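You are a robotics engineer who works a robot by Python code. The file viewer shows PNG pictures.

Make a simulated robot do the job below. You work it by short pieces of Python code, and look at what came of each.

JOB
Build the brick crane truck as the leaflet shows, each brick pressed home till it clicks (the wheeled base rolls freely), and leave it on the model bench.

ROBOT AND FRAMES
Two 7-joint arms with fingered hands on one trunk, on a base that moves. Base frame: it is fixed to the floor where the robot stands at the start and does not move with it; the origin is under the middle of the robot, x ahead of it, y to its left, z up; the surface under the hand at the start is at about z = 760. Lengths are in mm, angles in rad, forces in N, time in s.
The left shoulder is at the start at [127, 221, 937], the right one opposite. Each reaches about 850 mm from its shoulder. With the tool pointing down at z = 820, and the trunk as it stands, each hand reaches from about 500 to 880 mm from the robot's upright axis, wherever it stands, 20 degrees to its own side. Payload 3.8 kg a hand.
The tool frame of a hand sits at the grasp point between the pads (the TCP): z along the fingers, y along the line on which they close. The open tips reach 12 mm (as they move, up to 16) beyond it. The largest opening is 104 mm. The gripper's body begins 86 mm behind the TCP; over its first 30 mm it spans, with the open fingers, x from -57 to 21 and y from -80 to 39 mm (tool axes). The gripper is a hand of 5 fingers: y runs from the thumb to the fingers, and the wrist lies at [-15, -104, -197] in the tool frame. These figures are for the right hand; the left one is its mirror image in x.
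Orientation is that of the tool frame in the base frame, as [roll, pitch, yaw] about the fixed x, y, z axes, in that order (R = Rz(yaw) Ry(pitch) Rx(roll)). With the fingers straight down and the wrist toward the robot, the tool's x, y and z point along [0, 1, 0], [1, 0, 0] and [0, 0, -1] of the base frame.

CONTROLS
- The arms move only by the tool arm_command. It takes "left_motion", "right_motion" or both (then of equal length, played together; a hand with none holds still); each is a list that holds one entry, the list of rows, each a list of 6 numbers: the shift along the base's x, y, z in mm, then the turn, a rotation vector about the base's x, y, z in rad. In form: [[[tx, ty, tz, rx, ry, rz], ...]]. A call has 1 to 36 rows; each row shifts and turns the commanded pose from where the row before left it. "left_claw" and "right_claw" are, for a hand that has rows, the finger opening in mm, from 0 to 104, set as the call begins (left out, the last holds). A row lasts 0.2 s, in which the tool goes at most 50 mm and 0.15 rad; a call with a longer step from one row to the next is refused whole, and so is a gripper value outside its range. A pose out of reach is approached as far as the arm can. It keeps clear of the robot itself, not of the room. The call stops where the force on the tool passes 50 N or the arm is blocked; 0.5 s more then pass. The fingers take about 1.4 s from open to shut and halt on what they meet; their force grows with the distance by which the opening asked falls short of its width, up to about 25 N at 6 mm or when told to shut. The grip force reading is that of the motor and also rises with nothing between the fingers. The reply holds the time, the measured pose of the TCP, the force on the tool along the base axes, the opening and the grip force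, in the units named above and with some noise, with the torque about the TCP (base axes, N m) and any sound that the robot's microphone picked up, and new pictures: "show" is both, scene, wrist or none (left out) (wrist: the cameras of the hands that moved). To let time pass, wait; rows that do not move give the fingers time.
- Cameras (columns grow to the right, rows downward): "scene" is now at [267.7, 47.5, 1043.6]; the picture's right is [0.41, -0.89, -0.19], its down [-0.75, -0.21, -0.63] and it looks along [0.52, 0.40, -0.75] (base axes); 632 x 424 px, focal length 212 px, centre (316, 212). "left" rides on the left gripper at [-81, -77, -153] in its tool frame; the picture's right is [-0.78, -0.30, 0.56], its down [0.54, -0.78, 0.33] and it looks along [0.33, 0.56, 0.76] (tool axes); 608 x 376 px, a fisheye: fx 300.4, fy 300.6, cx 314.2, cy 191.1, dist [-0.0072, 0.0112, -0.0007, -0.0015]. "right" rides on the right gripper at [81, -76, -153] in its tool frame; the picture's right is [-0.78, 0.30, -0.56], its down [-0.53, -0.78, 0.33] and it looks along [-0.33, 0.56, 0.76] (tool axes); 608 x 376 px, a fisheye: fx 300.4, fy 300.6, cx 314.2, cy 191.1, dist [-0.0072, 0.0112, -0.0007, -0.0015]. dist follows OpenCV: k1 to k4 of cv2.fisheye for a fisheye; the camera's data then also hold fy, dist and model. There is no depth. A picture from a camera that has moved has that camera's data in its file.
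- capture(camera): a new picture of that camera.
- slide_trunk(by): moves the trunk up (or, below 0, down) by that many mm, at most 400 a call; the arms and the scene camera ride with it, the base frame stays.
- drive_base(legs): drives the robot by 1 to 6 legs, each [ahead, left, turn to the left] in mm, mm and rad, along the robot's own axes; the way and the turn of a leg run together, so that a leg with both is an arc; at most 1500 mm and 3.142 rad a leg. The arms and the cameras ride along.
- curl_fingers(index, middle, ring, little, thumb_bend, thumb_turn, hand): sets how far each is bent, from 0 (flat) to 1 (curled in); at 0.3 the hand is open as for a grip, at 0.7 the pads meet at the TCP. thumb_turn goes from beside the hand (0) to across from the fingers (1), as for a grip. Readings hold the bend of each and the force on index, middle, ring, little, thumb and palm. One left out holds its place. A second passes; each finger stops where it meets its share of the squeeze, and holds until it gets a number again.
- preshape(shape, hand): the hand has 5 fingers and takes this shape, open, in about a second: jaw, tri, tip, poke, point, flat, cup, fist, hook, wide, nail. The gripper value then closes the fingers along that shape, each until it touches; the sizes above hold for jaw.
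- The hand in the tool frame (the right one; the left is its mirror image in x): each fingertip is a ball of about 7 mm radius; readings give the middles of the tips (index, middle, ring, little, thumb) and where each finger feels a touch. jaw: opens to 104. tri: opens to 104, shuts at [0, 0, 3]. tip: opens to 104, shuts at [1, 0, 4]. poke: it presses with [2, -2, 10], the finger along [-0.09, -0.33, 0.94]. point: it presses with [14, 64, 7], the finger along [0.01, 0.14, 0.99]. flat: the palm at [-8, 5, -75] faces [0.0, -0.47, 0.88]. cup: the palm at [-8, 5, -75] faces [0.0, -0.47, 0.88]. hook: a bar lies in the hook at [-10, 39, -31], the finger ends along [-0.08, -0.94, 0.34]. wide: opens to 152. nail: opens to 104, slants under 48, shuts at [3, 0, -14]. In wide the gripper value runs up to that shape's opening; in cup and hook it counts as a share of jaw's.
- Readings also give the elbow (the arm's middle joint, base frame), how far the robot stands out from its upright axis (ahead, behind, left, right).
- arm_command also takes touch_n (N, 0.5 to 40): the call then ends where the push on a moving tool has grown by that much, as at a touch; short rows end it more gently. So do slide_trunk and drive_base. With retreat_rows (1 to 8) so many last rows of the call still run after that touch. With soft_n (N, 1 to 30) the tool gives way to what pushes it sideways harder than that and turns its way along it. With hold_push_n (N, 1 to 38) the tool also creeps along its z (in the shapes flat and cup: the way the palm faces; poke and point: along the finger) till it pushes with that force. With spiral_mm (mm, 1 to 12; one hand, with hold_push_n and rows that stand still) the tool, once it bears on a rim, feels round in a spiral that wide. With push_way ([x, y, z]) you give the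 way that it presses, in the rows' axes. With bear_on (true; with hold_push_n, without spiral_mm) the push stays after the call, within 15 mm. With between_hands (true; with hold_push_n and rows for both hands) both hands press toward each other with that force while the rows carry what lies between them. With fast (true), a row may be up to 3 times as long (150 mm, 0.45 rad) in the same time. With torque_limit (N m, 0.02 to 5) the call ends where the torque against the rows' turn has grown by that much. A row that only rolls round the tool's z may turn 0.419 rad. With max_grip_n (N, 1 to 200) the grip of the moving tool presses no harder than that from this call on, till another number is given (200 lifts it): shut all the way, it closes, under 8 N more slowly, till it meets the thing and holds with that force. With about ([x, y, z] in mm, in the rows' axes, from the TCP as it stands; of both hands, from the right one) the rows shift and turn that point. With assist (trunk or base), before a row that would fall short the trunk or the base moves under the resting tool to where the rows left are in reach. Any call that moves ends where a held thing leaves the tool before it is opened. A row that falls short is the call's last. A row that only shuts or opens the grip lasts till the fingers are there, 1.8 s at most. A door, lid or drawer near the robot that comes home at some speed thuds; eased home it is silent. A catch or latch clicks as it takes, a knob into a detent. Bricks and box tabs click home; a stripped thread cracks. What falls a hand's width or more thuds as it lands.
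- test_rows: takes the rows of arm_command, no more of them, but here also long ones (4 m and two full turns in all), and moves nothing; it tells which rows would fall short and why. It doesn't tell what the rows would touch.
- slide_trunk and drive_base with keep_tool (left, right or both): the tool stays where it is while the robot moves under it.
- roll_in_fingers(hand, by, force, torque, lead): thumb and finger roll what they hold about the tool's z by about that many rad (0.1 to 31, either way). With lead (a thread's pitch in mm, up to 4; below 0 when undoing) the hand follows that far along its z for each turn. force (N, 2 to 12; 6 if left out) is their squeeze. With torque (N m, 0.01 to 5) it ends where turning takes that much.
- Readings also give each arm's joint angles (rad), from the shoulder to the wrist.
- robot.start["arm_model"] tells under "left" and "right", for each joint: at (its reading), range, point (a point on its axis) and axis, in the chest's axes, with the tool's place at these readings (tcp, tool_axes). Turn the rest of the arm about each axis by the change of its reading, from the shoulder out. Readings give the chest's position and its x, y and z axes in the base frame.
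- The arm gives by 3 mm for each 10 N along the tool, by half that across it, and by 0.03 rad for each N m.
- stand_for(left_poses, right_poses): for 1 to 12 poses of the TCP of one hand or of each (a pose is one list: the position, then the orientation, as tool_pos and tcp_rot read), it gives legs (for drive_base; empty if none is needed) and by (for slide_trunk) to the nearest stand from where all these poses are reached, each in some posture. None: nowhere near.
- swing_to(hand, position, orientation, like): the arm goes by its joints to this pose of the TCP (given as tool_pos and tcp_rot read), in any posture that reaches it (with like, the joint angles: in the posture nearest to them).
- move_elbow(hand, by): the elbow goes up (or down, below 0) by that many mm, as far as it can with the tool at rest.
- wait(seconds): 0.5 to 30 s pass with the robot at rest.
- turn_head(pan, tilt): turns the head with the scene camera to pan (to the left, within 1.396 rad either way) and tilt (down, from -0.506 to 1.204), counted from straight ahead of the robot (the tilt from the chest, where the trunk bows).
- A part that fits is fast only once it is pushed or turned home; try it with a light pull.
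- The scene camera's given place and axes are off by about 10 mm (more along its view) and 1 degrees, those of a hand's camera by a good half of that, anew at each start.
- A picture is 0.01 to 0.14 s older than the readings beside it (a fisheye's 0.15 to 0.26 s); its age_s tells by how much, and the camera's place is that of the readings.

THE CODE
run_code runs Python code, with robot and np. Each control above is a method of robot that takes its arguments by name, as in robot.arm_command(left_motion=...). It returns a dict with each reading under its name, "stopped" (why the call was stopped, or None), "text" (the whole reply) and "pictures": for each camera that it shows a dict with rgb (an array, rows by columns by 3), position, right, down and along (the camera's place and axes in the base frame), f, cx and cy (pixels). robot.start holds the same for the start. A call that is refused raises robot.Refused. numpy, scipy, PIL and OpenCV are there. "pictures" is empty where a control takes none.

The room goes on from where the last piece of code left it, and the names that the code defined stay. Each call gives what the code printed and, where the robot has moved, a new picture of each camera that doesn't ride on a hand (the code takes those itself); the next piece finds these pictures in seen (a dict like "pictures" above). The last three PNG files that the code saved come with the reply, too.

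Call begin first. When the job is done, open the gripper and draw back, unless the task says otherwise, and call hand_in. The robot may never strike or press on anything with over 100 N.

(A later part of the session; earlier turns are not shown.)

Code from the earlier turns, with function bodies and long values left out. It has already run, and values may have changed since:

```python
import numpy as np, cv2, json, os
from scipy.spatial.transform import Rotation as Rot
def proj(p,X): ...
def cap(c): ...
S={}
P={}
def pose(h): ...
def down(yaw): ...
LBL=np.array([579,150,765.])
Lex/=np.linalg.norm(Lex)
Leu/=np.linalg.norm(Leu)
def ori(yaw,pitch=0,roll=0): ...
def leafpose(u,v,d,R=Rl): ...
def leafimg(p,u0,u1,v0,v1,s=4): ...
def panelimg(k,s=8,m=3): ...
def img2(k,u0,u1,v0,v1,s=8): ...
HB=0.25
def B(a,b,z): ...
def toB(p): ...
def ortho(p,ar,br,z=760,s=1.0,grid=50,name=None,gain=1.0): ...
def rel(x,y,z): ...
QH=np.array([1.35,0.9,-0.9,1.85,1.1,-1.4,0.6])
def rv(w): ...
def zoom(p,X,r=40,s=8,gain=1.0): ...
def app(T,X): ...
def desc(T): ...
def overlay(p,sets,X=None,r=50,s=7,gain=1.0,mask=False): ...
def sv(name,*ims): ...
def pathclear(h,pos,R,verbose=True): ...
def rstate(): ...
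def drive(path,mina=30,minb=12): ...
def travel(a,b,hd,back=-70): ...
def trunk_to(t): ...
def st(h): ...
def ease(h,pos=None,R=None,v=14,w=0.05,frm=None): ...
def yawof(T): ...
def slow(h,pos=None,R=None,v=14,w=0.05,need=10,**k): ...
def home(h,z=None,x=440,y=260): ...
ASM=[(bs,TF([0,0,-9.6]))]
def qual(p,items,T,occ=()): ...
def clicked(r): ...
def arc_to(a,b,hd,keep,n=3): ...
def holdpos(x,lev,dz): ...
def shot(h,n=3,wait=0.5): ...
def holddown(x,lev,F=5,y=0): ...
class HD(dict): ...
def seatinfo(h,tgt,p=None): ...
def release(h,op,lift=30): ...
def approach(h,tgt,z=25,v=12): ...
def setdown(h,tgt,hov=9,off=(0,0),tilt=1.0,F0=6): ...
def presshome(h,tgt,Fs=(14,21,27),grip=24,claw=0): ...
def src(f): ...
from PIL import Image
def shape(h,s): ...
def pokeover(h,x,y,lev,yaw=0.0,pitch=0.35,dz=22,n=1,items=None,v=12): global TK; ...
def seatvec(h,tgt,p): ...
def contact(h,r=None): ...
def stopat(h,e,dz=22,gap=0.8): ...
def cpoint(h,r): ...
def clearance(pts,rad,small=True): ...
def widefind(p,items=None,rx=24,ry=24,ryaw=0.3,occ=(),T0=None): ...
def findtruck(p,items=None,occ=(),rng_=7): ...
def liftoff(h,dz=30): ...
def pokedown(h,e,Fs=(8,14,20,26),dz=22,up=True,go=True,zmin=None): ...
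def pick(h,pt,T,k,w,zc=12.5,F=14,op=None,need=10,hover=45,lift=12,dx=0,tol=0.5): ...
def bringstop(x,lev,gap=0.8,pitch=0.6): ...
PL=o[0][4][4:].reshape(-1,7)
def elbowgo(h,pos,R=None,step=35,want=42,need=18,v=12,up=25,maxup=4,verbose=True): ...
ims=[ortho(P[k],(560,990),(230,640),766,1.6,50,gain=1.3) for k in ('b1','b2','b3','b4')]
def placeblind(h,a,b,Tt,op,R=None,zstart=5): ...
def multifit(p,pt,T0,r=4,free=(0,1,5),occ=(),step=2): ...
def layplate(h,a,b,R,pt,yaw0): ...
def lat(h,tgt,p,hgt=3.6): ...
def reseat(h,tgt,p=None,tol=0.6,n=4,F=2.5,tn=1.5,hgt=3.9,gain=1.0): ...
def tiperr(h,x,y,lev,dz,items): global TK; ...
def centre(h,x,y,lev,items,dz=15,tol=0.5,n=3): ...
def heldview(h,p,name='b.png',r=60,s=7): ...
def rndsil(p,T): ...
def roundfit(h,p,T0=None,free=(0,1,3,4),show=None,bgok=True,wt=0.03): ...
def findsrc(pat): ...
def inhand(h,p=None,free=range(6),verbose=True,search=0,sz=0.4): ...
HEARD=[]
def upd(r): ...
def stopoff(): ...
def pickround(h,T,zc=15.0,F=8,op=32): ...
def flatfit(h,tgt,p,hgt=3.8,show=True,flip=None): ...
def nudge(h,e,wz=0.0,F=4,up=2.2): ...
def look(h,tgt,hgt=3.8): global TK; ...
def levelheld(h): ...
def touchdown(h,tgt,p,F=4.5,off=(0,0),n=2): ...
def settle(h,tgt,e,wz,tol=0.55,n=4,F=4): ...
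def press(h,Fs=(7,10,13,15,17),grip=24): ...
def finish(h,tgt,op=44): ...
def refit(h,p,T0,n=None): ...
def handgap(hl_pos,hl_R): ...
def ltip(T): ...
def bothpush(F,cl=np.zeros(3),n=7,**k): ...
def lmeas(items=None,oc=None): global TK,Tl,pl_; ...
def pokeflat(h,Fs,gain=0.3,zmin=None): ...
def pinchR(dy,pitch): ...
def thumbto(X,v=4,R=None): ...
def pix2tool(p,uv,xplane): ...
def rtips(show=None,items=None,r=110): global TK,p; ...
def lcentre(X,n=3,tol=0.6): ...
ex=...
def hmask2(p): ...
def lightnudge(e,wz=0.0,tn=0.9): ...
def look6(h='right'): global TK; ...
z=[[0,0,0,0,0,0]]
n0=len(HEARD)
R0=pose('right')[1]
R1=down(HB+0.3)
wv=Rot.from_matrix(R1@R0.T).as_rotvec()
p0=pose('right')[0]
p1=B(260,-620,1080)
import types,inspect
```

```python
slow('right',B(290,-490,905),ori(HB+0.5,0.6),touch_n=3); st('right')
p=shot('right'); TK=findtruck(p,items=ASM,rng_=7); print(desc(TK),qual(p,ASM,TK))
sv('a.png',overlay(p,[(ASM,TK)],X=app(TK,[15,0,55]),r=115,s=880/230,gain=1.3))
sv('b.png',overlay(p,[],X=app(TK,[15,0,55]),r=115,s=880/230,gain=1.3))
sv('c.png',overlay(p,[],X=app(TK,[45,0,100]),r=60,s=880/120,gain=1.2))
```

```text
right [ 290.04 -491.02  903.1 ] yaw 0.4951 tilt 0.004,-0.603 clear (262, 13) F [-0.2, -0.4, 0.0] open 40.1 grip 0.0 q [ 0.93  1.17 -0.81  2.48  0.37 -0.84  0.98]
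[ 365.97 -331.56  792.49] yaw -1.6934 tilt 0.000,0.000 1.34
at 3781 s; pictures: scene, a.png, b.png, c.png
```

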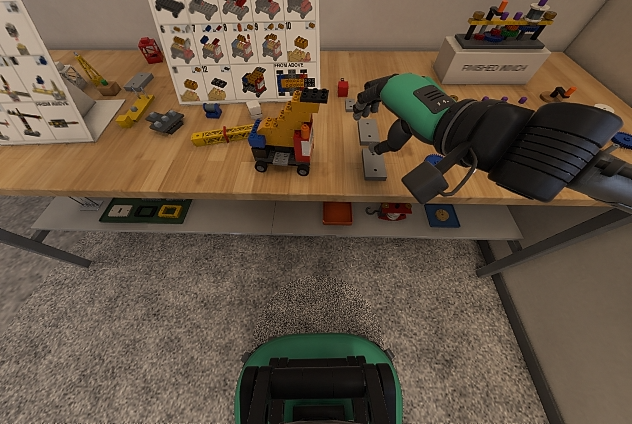

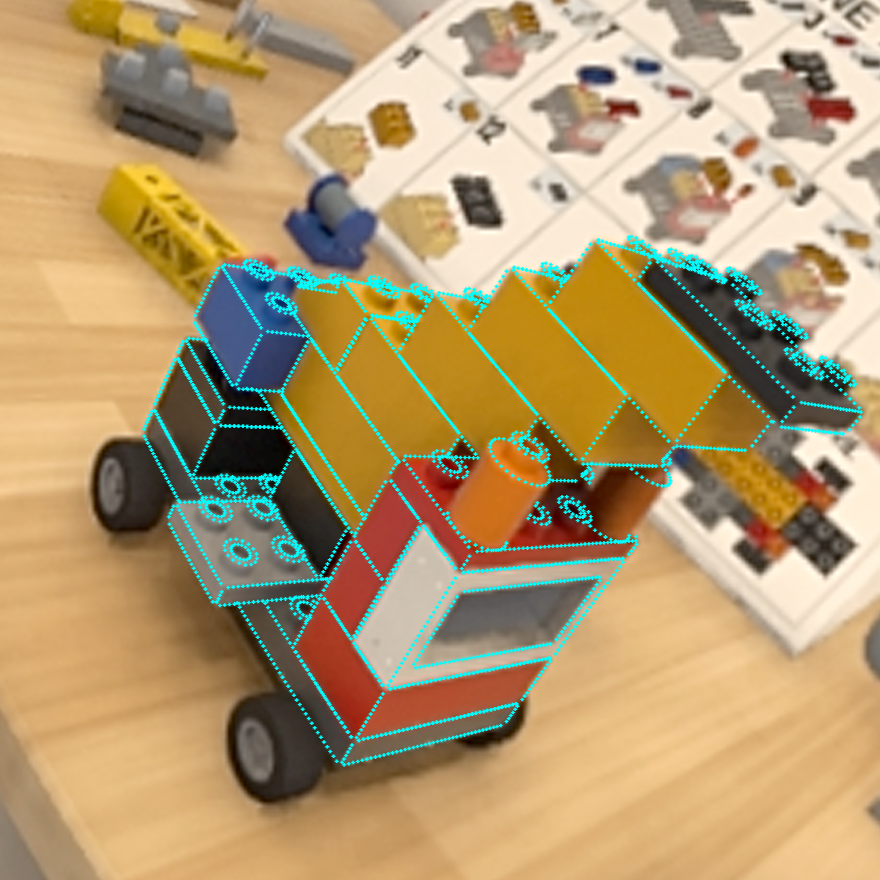

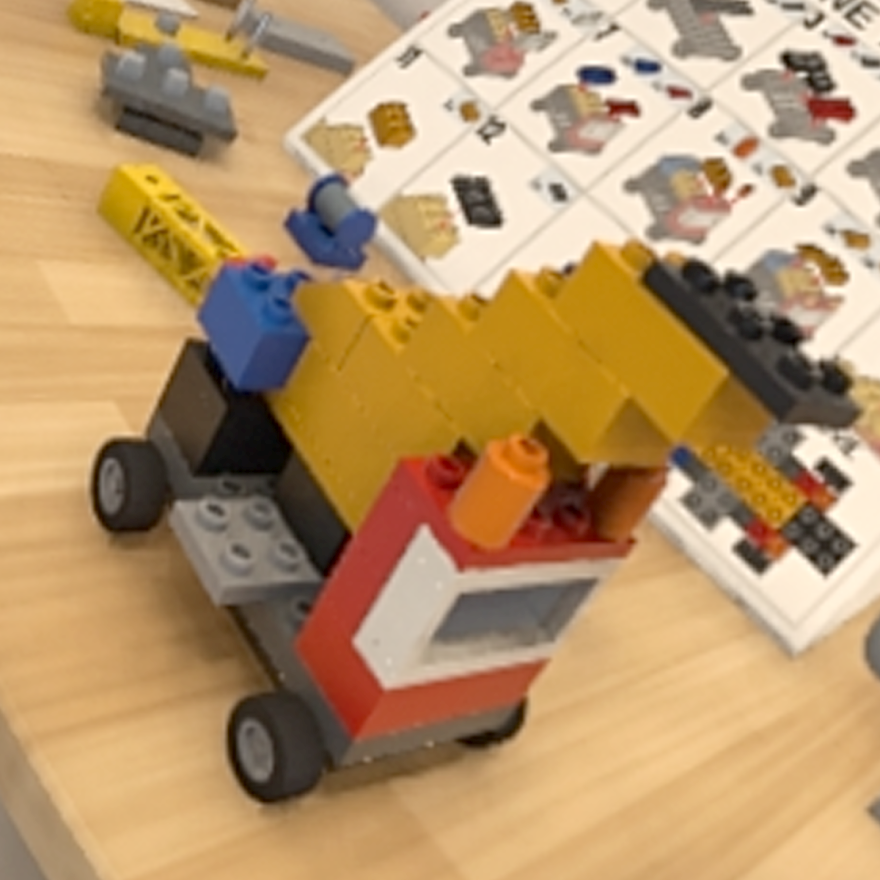

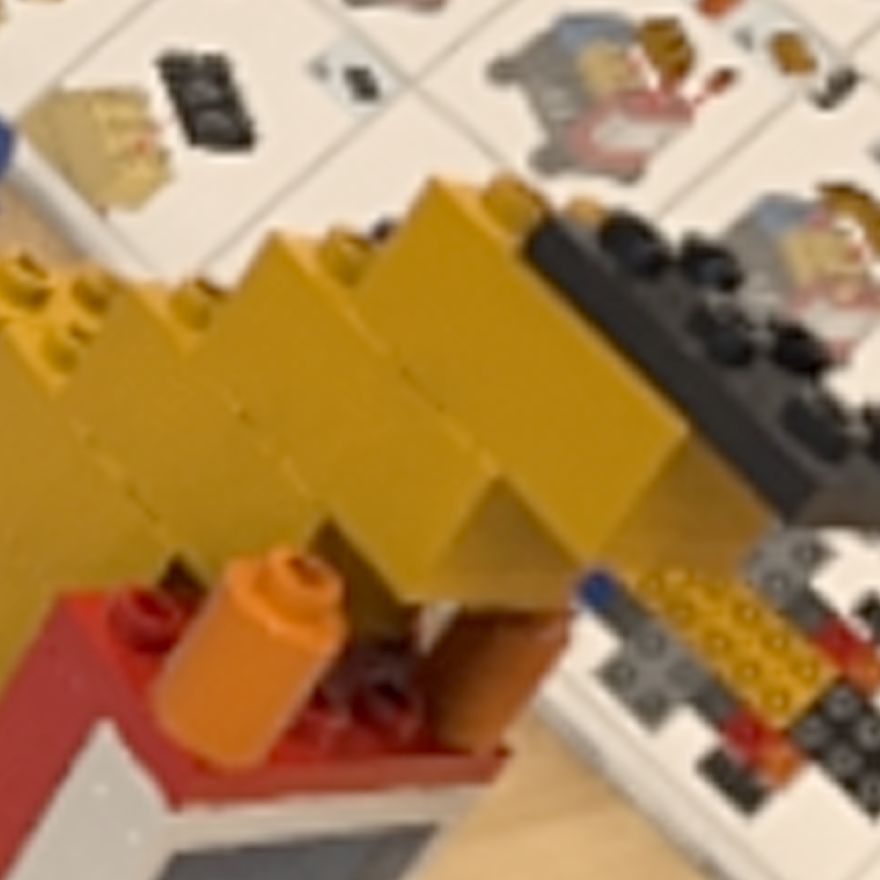

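```python
print(list(PL.keys()))
from PIL import Image
def sheet(ks,name):
    ims=[panelimg(k,s=6) for k in ks]
    rows=[np.hstack(ims[i:i+3]+[np.zeros_like(ims[0])]*(3-len(ims[i:i+3]))) for i in range(0,len(ims),3)]
    Image.fromarray(np.vstack(rows)).save(name)
sheet([1,2,3,4,5,6],'a.png'); sheet([7,8,9,10,11,12],'b.png')
ex=[k for k in PL if not(isinstance(k,int) and k<=12)]
ims=[img2(k,165,425,-5,92,s=5) for k in ex[:3]]
Image.fromarray(np.vstack(ims)).save('c.png')
```

```text
Traceback (most recent call last):
  File "code394", line 1, in <module>
    print(list(PL.keys()))
               ^^^^^^^
AttributeError: 'numpy.ndarray' object has no attribute 'keys'
at 3781 s; pictures: none, as the robot has not moved
```

```python
import os,time as _t
print(os.getcwd()); print(sorted([(f,os.path.getsize(f)//1000) for f in os.listdir('.') if f.endswith('.png')]))
print(toB(LBL),Lex,Leu); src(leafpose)
```

```text
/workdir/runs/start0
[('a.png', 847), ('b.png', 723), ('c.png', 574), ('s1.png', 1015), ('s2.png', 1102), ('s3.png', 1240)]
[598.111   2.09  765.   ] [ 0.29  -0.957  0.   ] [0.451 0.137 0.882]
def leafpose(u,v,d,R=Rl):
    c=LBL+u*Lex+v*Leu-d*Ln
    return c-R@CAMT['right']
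at 3781 s; pictures: none, as the robot has not moved
```

```python
n0=len(HEARD)
slow('right',B(290,-520,1010),ori(HB+0.4,0.6),touch_n=3)
for pos,R in [(B(520,-470,1000),ori(HB+0.2,0.45)),(B(540,-470,950),ori(HB+0.3,0.5))]:
    print(pathclear('right',pos,R), robot.test_rows(right_motion=[ease('right',pos,R,v=30)])['text'].split('\n')[0][:150])
st('right')
```

```text
(180, 5, np.float64(0.0)) every row is in reach
(161, 31, np.float64(0.0)) every row is in reach
right [ 291.28 -519.31 1011.6 ] yaw 0.4046 tilt -0.006,-0.596 clear (273, 7) F [-0.7, -0.2, 0.7] open 40.1 grip 0.1 q [ 1.19  1.18 -0.64  2.49  0.77 -1.09  0.9 ]
at 3786 s; pictures: scene
```

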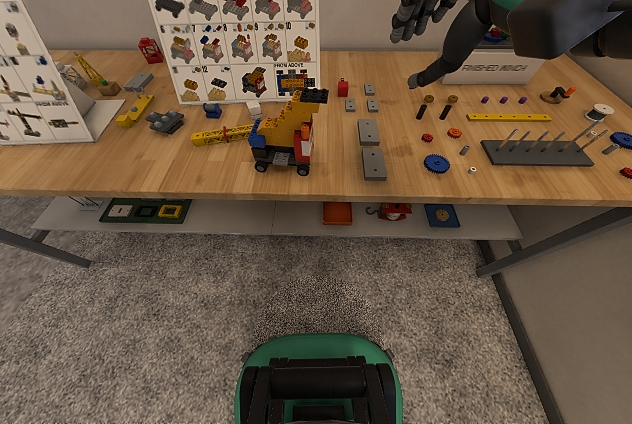

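```python
slow('right',B(520,-470,1010),ori(HB+0.2,0.45),touch_n=3,v=20)
slow('right',B(550,-460,955),ori(HB+0.25,0.35),touch_n=3)
st('right')
p=shot('right',n=4); print(toB(p['position']))
def leafview(p,u0,u1,v0,v1,s):
    q=dict(p); q['rgb']=np.asarray(p['rgb'],np.float32)
    im=leafimg(q,u0,u1,v0,v1,s); bl=cv2.GaussianBlur(im,(0,0),s*0.7); im=im+0.9*(im-bl)
    im=np.clip(im/np.percentile(im,90),0,1.1)/1.1
    return (255*im**0.7).astype(np.uint8)
Image.fromarray(leafview(p,-5,430,-10,310,3)).save('a.png')
Image.fromarray(leafview(p,160,430,-10,100,5)).save('b.png')
print(HEARD[n0:])
```

```text
right [ 550.7  -460.05  955.2 ] yaw 0.2487 tilt 0.004,-0.353 clear (144, 31) F [0.7, 0.8, 0.3] open 40.1 grip 0.1 q [ 1.57  0.37 -0.96  1.25  0.68 -1.06  0.52]
[ 420.168 -411.944 1066.991]
[]
at 3800 s; pictures: scene, a.png, b.png
```

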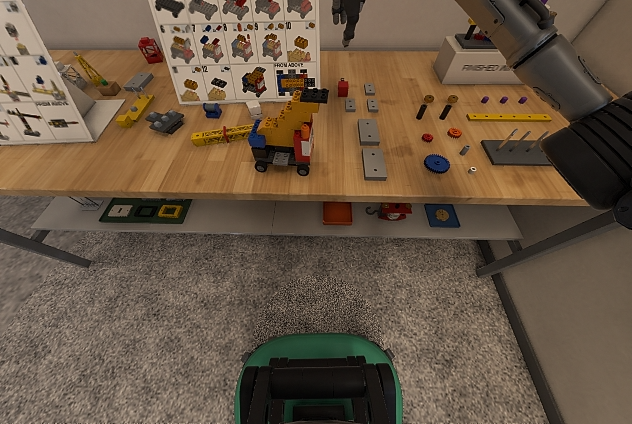

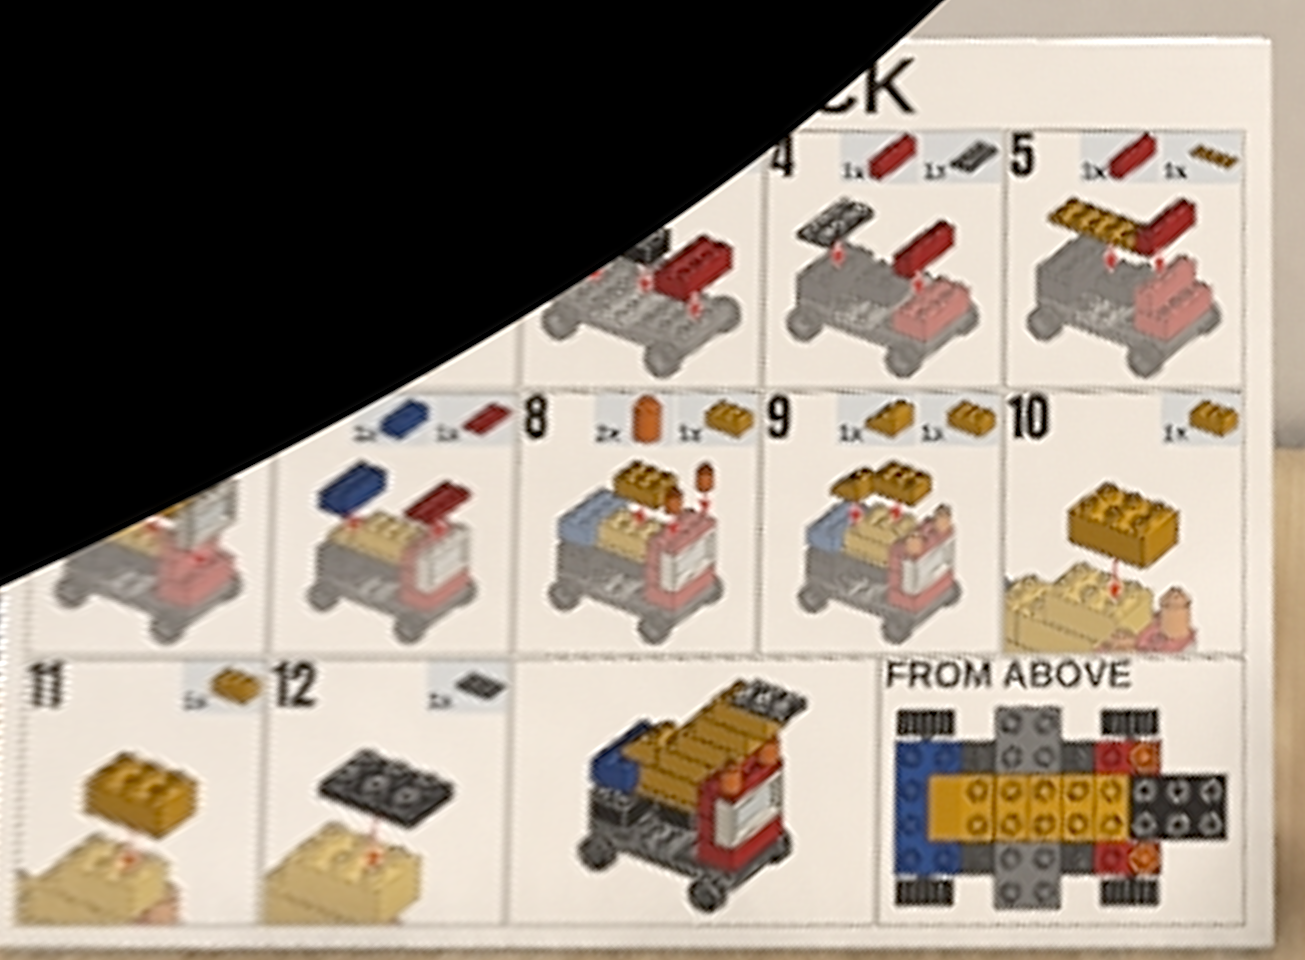

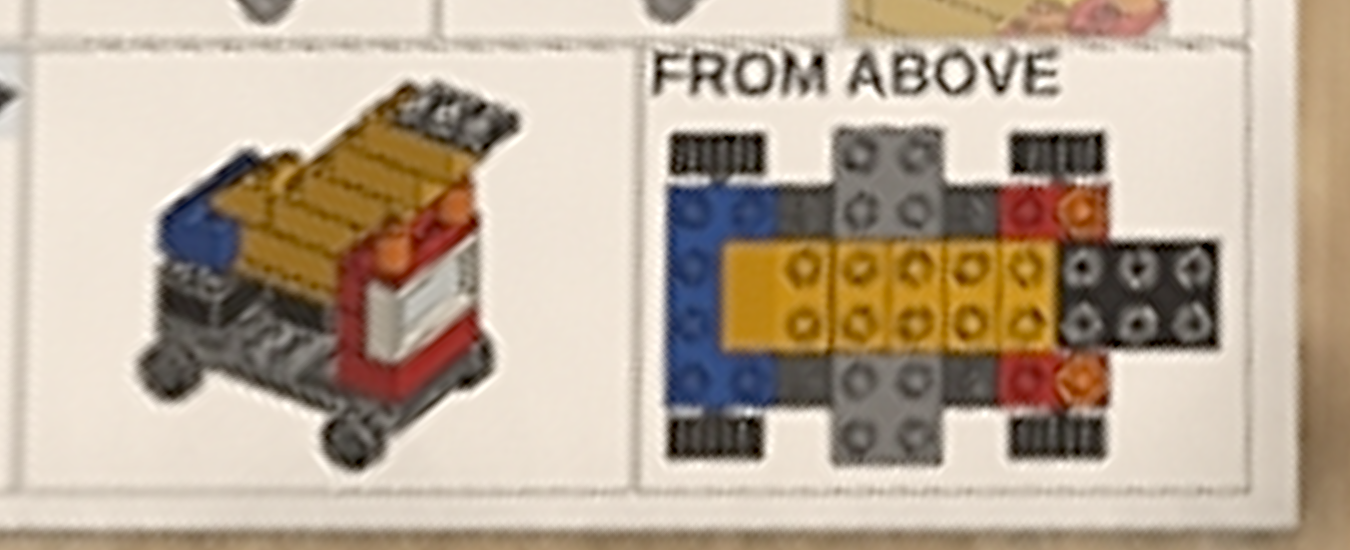

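```python
n0=len(HEARD)
slow('right',B(520,-470,1020),ori(HB+0.2,0.3),touch_n=3,v=20)
slow('right',B(340,-450,1030),ori(HB+0.2,-0.15),touch_n=3,v=20)
st('right')
p=shot('right',n=4); print(toB(p['position'])); TK=findtruck(p,items=ASM,rng_=7); print(desc(TK),qual(p,ASM,TK))
sv('a.png',overlay(p,[(ASM,TK)],X=app(TK,[15,0,55]),r=115,s=880/230,gain=1.3))
sv('b.png',overlay(p,[],X=app(TK,[15,0,55]),r=115,s=880/230,gain=1.3))
print(HEARD[n0:])
```

```text
right [ 340.52 -449.73 1028.8 ] yaw 0.1979 tilt -0.002,0.153 clear (231, 5) F [0.8, -0.3, 0.6] open 40.1 grip 0.0 q [ 1.81  0.43 -0.97  1.63  1.15 -1.86  0.82]
[ 279.95  -380.117 1182.851]
[ 366.54 -330.41  792.6 ] yaw -1.6987 tilt 0.000,0.000 1.41
[]
at 3811 s; pictures: scene, a.png, b.png
```

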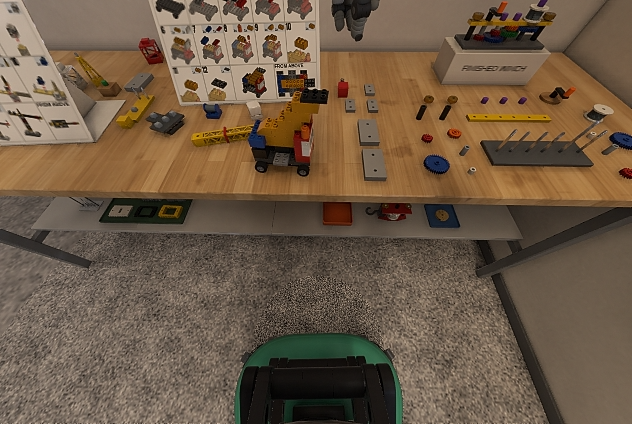

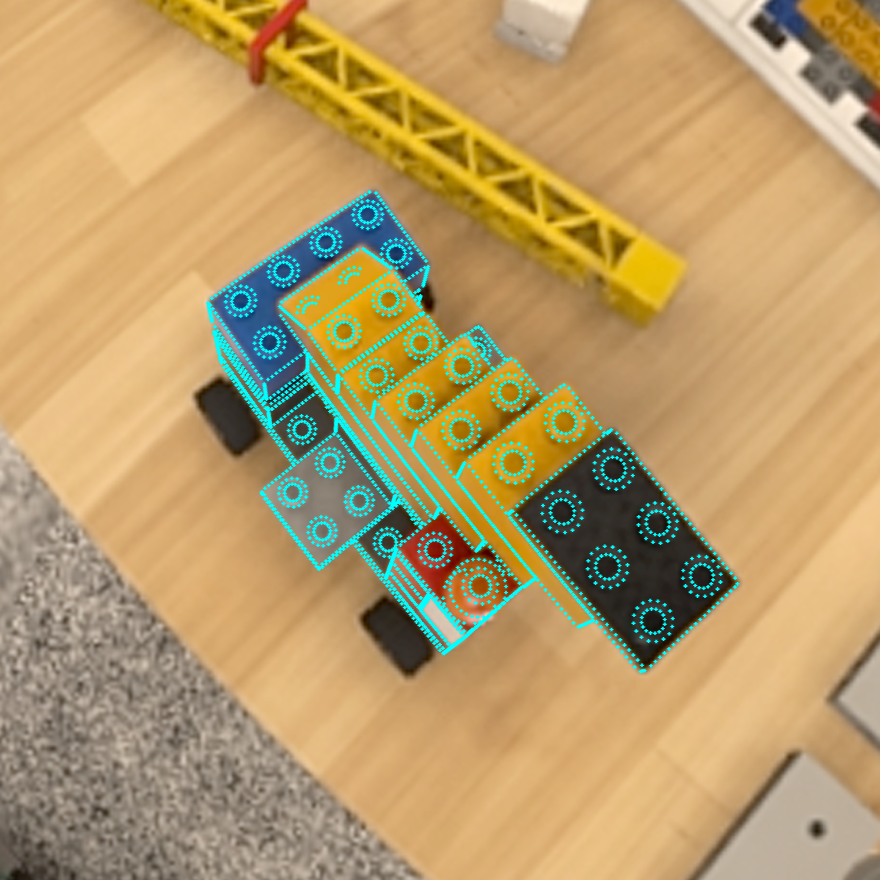

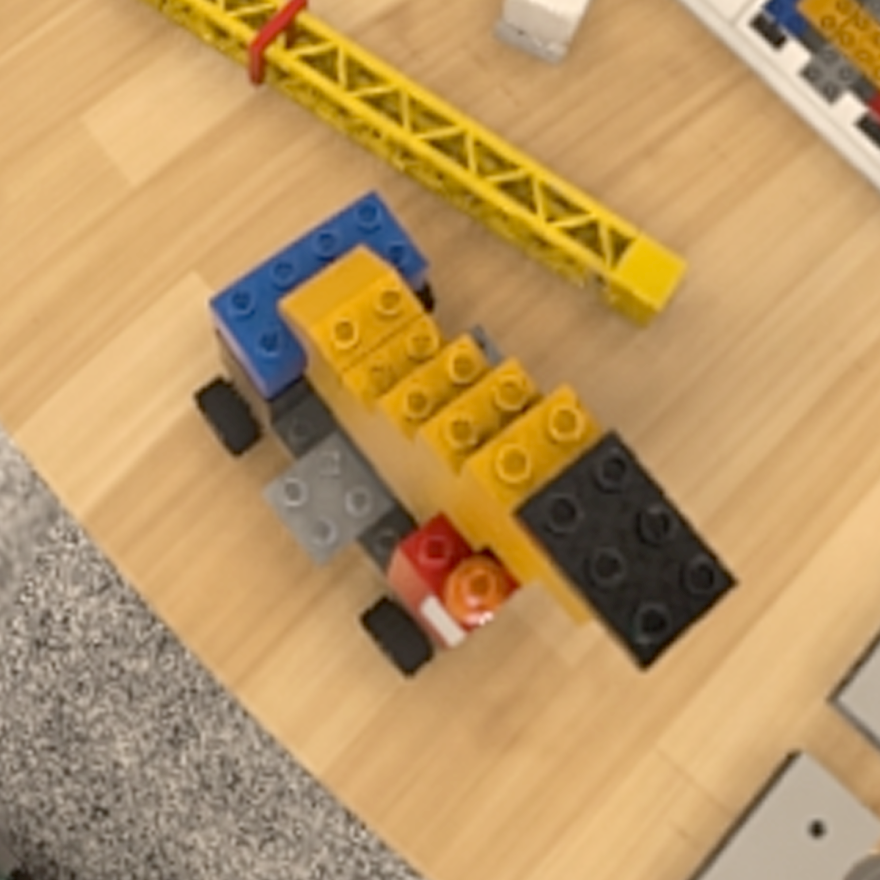

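```python
n0=len(HEARD)
slow('right',B(300,-560,1110),down(HB+0.3),touch_n=3,v=20)
st('right'); st('left')
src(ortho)
for k in P:
    q=P[k]; q=q[0] if isinstance(q,list) else q
    if isinstance(q,dict) and 'rgb' in q: print(k,np.shape(q['rgb']),toB(np.array(q['position'])).round(0),np.round(q['along'],2))
print(HEARD[n0:])
```

```text
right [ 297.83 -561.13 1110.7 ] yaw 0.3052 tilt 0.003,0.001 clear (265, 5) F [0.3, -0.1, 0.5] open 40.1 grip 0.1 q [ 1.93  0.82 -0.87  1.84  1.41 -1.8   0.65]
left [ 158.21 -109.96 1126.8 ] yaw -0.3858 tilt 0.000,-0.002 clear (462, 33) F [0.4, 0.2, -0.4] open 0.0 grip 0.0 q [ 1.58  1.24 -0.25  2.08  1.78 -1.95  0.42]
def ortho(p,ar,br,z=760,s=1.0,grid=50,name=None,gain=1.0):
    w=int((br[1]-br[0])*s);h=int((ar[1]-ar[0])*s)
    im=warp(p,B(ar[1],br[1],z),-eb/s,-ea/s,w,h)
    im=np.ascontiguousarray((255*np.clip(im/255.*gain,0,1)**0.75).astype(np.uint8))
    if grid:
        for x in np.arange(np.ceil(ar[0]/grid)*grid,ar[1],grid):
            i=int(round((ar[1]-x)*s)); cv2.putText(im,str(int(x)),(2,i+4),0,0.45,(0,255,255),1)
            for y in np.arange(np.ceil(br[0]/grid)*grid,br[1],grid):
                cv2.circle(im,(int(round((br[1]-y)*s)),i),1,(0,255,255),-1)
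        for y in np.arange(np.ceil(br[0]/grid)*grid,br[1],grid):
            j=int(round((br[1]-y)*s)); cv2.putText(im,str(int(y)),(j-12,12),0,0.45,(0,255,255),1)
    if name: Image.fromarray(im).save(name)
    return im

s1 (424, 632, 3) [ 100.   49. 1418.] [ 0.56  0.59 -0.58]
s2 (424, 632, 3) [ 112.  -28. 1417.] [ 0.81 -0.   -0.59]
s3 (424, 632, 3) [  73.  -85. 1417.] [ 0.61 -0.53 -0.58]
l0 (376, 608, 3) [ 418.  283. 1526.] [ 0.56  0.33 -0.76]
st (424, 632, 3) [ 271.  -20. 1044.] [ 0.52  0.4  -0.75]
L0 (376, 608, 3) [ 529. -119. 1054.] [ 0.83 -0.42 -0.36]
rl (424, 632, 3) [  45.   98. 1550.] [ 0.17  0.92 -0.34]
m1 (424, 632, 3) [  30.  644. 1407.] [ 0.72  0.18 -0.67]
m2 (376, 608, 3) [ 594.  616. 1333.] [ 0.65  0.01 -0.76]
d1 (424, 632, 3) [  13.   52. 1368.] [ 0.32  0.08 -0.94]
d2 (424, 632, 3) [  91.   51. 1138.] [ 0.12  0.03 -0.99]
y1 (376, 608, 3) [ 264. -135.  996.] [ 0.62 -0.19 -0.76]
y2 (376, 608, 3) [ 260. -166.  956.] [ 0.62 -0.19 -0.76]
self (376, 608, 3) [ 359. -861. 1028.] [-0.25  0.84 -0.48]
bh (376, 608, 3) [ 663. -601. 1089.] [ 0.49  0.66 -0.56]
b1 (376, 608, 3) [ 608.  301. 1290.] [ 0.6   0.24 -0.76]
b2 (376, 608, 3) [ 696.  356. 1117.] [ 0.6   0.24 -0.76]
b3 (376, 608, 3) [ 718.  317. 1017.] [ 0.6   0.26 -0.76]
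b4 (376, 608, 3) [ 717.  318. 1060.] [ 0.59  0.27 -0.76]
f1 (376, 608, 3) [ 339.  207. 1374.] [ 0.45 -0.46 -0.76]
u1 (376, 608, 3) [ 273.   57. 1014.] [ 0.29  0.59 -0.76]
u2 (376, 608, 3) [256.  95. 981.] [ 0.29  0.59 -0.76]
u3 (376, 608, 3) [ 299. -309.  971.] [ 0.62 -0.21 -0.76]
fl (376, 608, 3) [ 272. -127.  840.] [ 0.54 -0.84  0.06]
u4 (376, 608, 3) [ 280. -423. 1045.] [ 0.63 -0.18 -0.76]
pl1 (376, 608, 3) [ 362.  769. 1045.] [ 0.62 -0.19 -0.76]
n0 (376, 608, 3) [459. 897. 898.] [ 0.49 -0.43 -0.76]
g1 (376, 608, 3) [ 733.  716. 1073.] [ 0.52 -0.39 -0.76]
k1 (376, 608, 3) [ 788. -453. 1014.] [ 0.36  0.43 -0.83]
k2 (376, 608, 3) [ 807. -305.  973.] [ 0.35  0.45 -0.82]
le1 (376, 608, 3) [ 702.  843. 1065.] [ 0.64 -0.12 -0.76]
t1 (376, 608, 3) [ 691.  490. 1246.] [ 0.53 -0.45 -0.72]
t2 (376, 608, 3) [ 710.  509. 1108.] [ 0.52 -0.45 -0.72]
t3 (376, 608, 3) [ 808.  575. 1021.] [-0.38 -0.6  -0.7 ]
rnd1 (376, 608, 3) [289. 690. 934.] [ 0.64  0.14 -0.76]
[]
at 3817 s; pictures: scene
```

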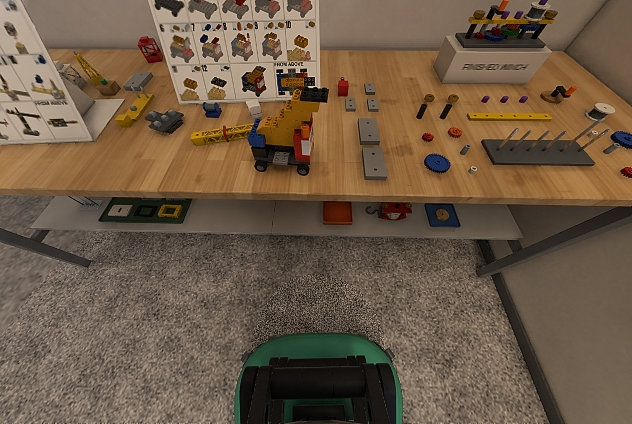

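```python
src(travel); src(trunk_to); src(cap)
r=upd(robot.turn_head(pan=0,tilt=0.5)); pn=r['pictures']['scene']
a=ortho(P['s3'],(250,850),(-1000,100),z=768,s=1.1); b=ortho(pn,(250,850),(-1000,100),z=768,s=1.1)
Image.fromarray(np.vstack([a,b])).save('a.png')
```

```text
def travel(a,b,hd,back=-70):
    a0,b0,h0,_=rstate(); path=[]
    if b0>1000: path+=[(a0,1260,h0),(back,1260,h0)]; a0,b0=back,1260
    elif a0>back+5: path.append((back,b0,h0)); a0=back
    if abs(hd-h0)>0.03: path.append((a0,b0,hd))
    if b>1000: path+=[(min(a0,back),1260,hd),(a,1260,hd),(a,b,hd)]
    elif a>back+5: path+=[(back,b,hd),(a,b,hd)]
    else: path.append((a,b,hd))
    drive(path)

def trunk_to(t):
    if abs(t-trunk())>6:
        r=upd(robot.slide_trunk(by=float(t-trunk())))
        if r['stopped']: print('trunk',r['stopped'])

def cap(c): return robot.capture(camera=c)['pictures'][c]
at 3819 s; pictures: scene, a.png
```

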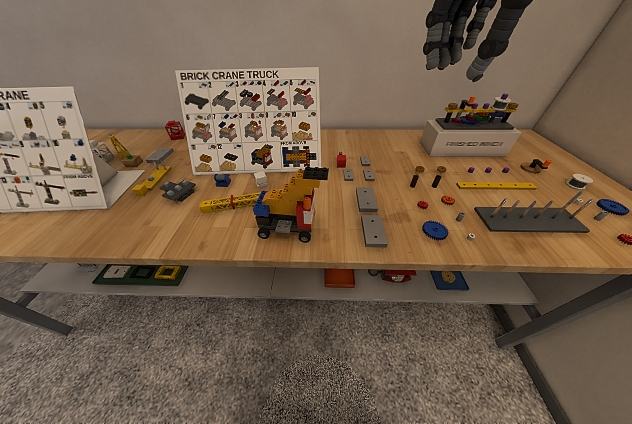

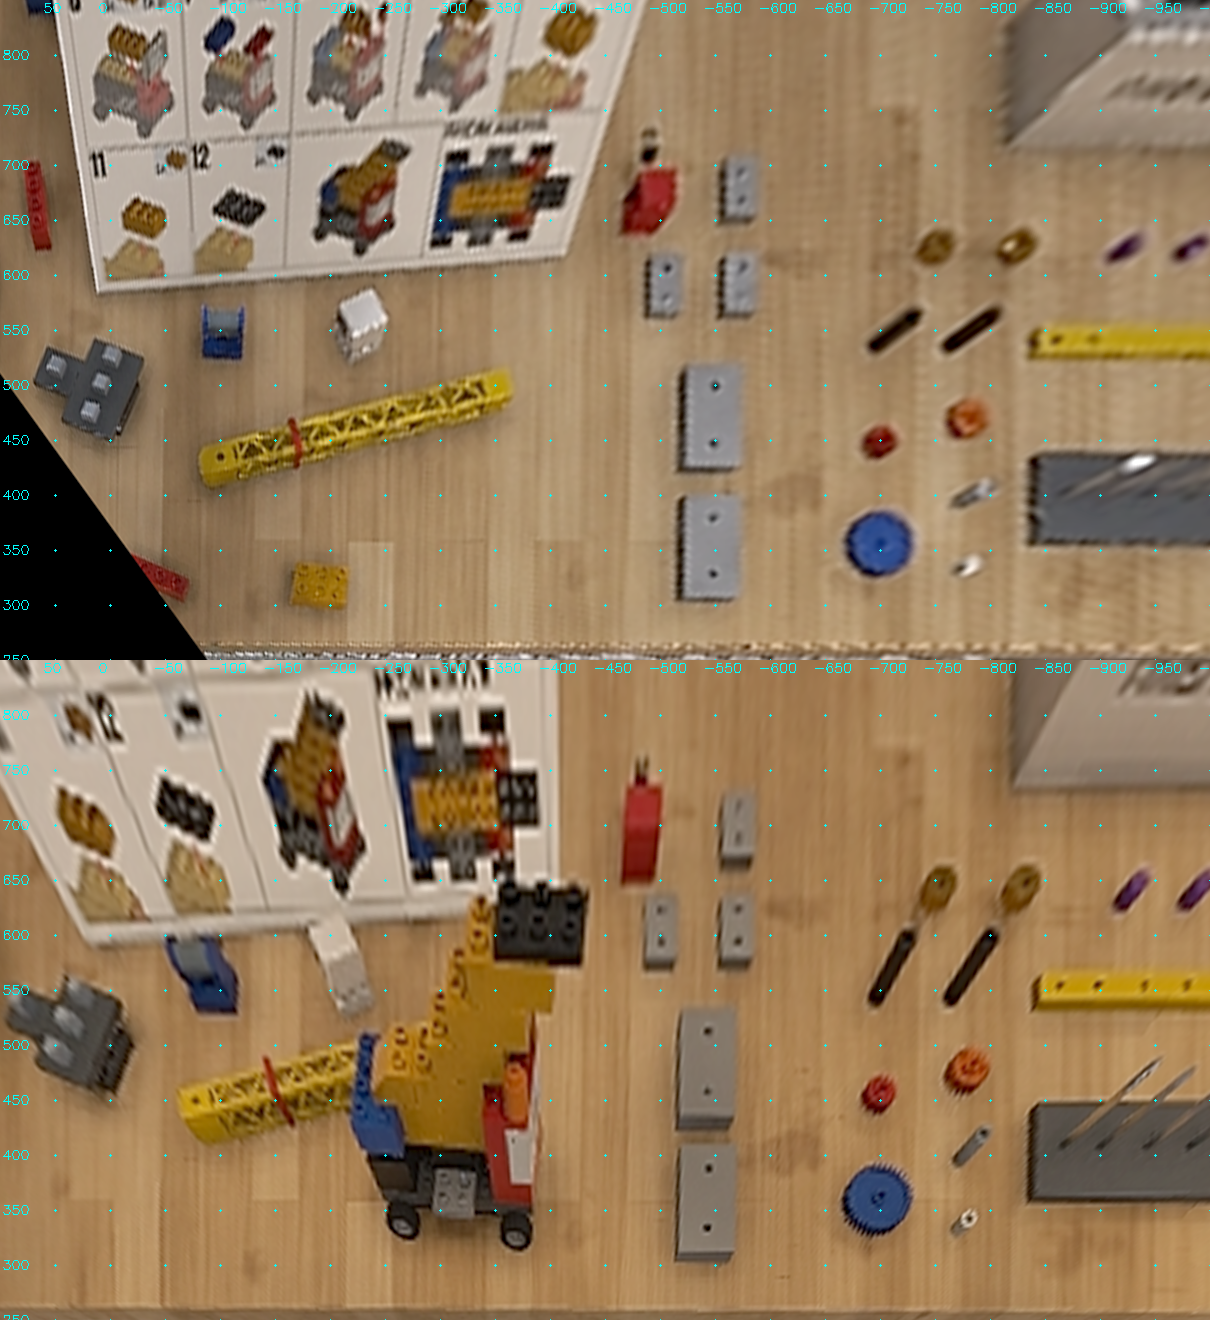

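```python
n0=len(HEARD)
print(rstate())
trunk_to(300)
st('right'); st('left')
travel(-217,450,0.02)
r=upd(robot.turn_head(pan=0,tilt=0.75)); pn=r['pictures']['scene']
print(rstate(), toB(np.array(pn['position'])))
a=ortho(P['m1'],(250,1000),(-50,1150),z=768,s=0.95); b=ortho(pn,(250,1000),(-50,1150),z=768,s=0.95)
Image.fromarray(np.vstack([a,b])).save('a.png')
print(HEARD[n0:])
```

```text
(np.float64(-217.31423786743392), np.float64(-405.6461537104677), 0.018000000000000016, 138.0)
right [ 299.51 -560.63 1271.8 ] yaw 0.3042 tilt -0.000,0.007 clear (396, 5) F [0.0, -0.5, 0.2] open 40.1 grip 0.2 q [ 1.54  0.62 -0.68  1.67  1.14 -1.87  0.48]
left [ 158.85 -109.5  1287.6 ] yaw -0.3858 tilt 0.001,-0.003 clear (534, 33) F [0.0, -0.3, 0.7] open 0.0 grip 0.2 q [ 1.32  1.13 -0.3   1.99  1.6  -1.92  0.34]
stand [-217.74  445.93    0.02  300.  ] sweep 285 350
(np.float64(-217.67123285932396), np.float64(445.81193836134753), 0.02100000000000002, 300.0) [ -97.692  449.648 1350.3  ]
[]
at 3828 s; pictures: scene, a.png
```

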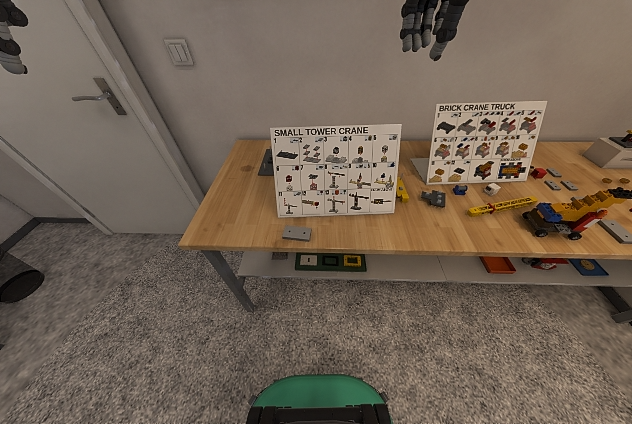

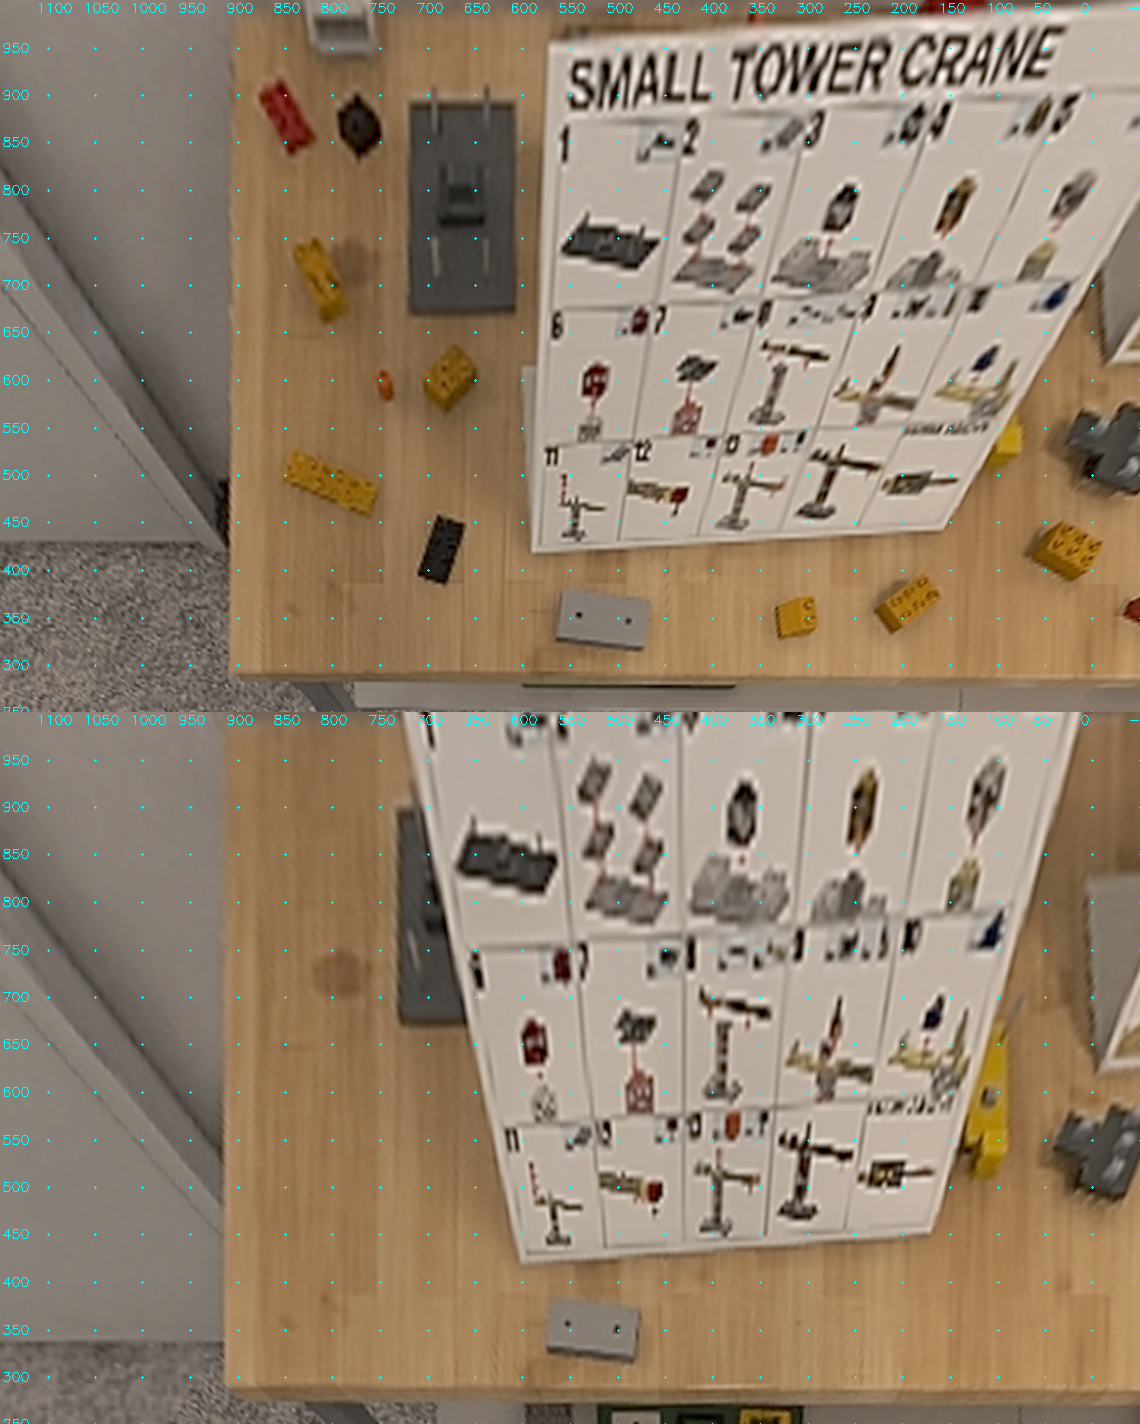

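```python
n0=len(HEARD)
slow('right',B(540,250,1250),down(HB+0.2),touch_n=3,v=25)
p=shot('right'); print(toB(p['position']))
a=ortho(P['f1'],(550,1100),(0,800),z=768,s=1.2); a2=ortho(P['b1'],(550,1100),(0,800),z=768,s=1.2); b=ortho(p,(550,1100),(0,800),z=768,s=1.2)
Image.fromarray(np.vstack([a2,b])).save('a.png')
print(HEARD[n0:])
```

```text
Traceback (most recent call last):
  File "code402", line 2, in <module>
    slow('right',B(540,250,1250),down(HB+0.2),touch_n=3,v=25)
    ~~~~^^^^^^^^^^^^^^^^^^^^^^^^^^^^^^^^^^^^^^^^^^^^^^^^^^^^^
  File "code62", line 24, in slow
    if not tt.startswith('every'): raise RuntimeError(tt)
                                   ^^^^^^^^^^^^^^^^^^^^^^
RuntimeError: right hand would fall short: row 10, 11, 12, 13 (row 10: the arm is stretched; short by 5.0 mm and 0.0 rad; no clear posture reaches the last pose from here; it does with the base 100.0 mm ahead and 0.0 to the left; it does with the tool turned by [0.227, -0.471, 0.0] rad about the base axes; with assist the robot looks for a place from which the rows are in reach)
at 3828 s; pictures: scene
```

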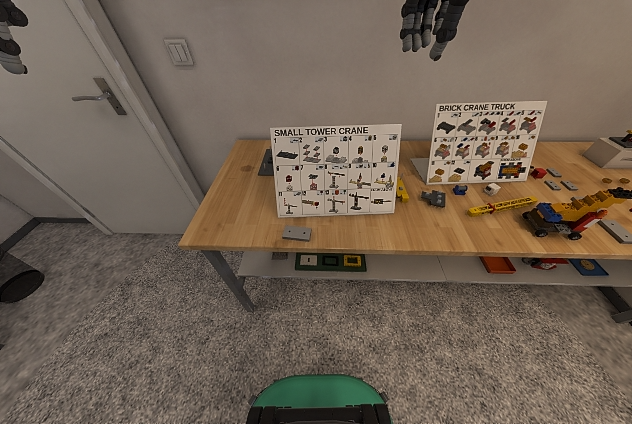

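```python
n0=len(HEARD)
drive([(-75,446,0.02)])
slow('right',B(560,250,1250),down(HB+0.2),touch_n=3,v=25)
p=shot('right'); print(toB(p['position']))
a2=ortho(P['b1'],(550,1100),(0,800),z=768,s=1.2); b=ortho(p,(550,1100),(0,800),z=768,s=1.2)
Image.fromarray(np.vstack([a2,b])).save('a.png')
print(HEARD[n0:])
```

```text
stand [-74.8  448.34   0.02 300.  ] sweep 143 284
[ 473.995  312.806 1395.167]
[]
at 3836 s; pictures: scene, a.png
```

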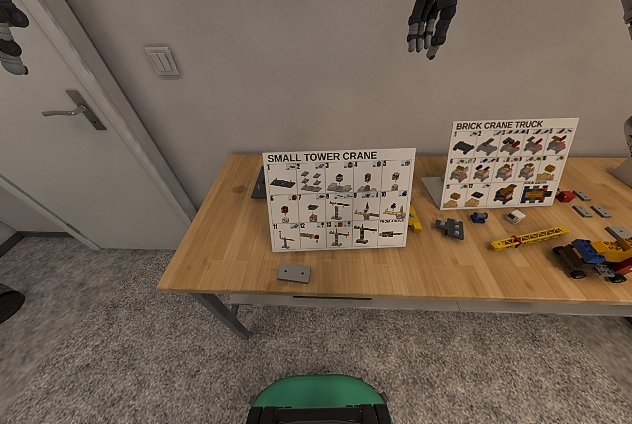

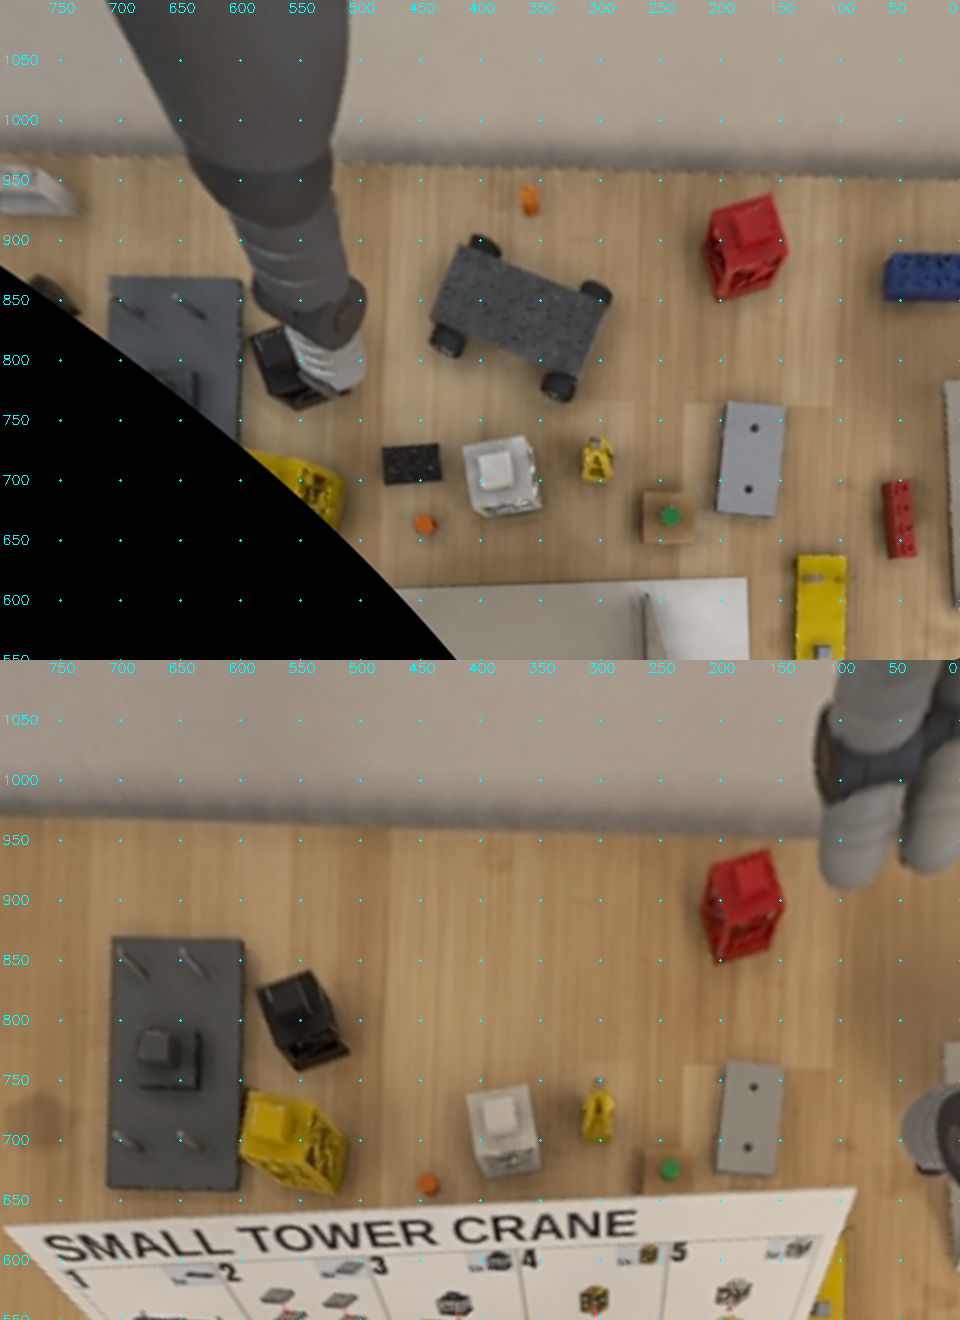

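```python
n0=len(HEARD)
slow('right',rel(460,-230,1270),down(HB+0.3),touch_n=3,v=25)
drive([(-260,446,0.02)])
upd(robot.preshape(shape='jaw',hand='left'))
r=upd(robot.arm_command(left_motion=[z*6],right_motion=[z*6],left_claw=90,right_claw=90,max_grip_n=200))
drive([(-260,-250,0.02)])
upd(robot.wait(seconds=3))
r=upd(robot.turn_head(pan=0,tilt=0.7)); pn=r['pictures']['scene']
st('right'); st('left')
Image.fromarray(zoom(pn,app(TK,[15,0,50]),r=170,s=880/340,gain=1.3)).save('a.png')
print(proj(pn,app(TK,[15,0,50])), HEARD[n0:], S['stops so far'])
```

```text
stand [-260.14  445.61    0.02  301.  ] sweep 151 304
stand [-254.16 -251.64    0.03  301.  ] sweep 329 418
right [ 208.19 -468.78 1269.3 ] yaw 0.3012 tilt 0.001,0.006 clear (469, 5) F [1.0, -0.7, -0.8] open 92.4 grip 0.1 q [ 1.53  0.93 -0.67  1.87  1.37 -1.83  0.5 ]
left [ 115.16   48.41 1288.6 ] yaw -0.3758 tilt 0.001,-0.004 clear (514, 33) F [0.0, -0.3, 0.3] open 90.0 grip 0.1 q [ 1.33  1.13 -0.3   1.99  1.6  -1.93  0.34]
[348.867 219.879] [] 3
at 3858 s; pictures: scene, a.png
```

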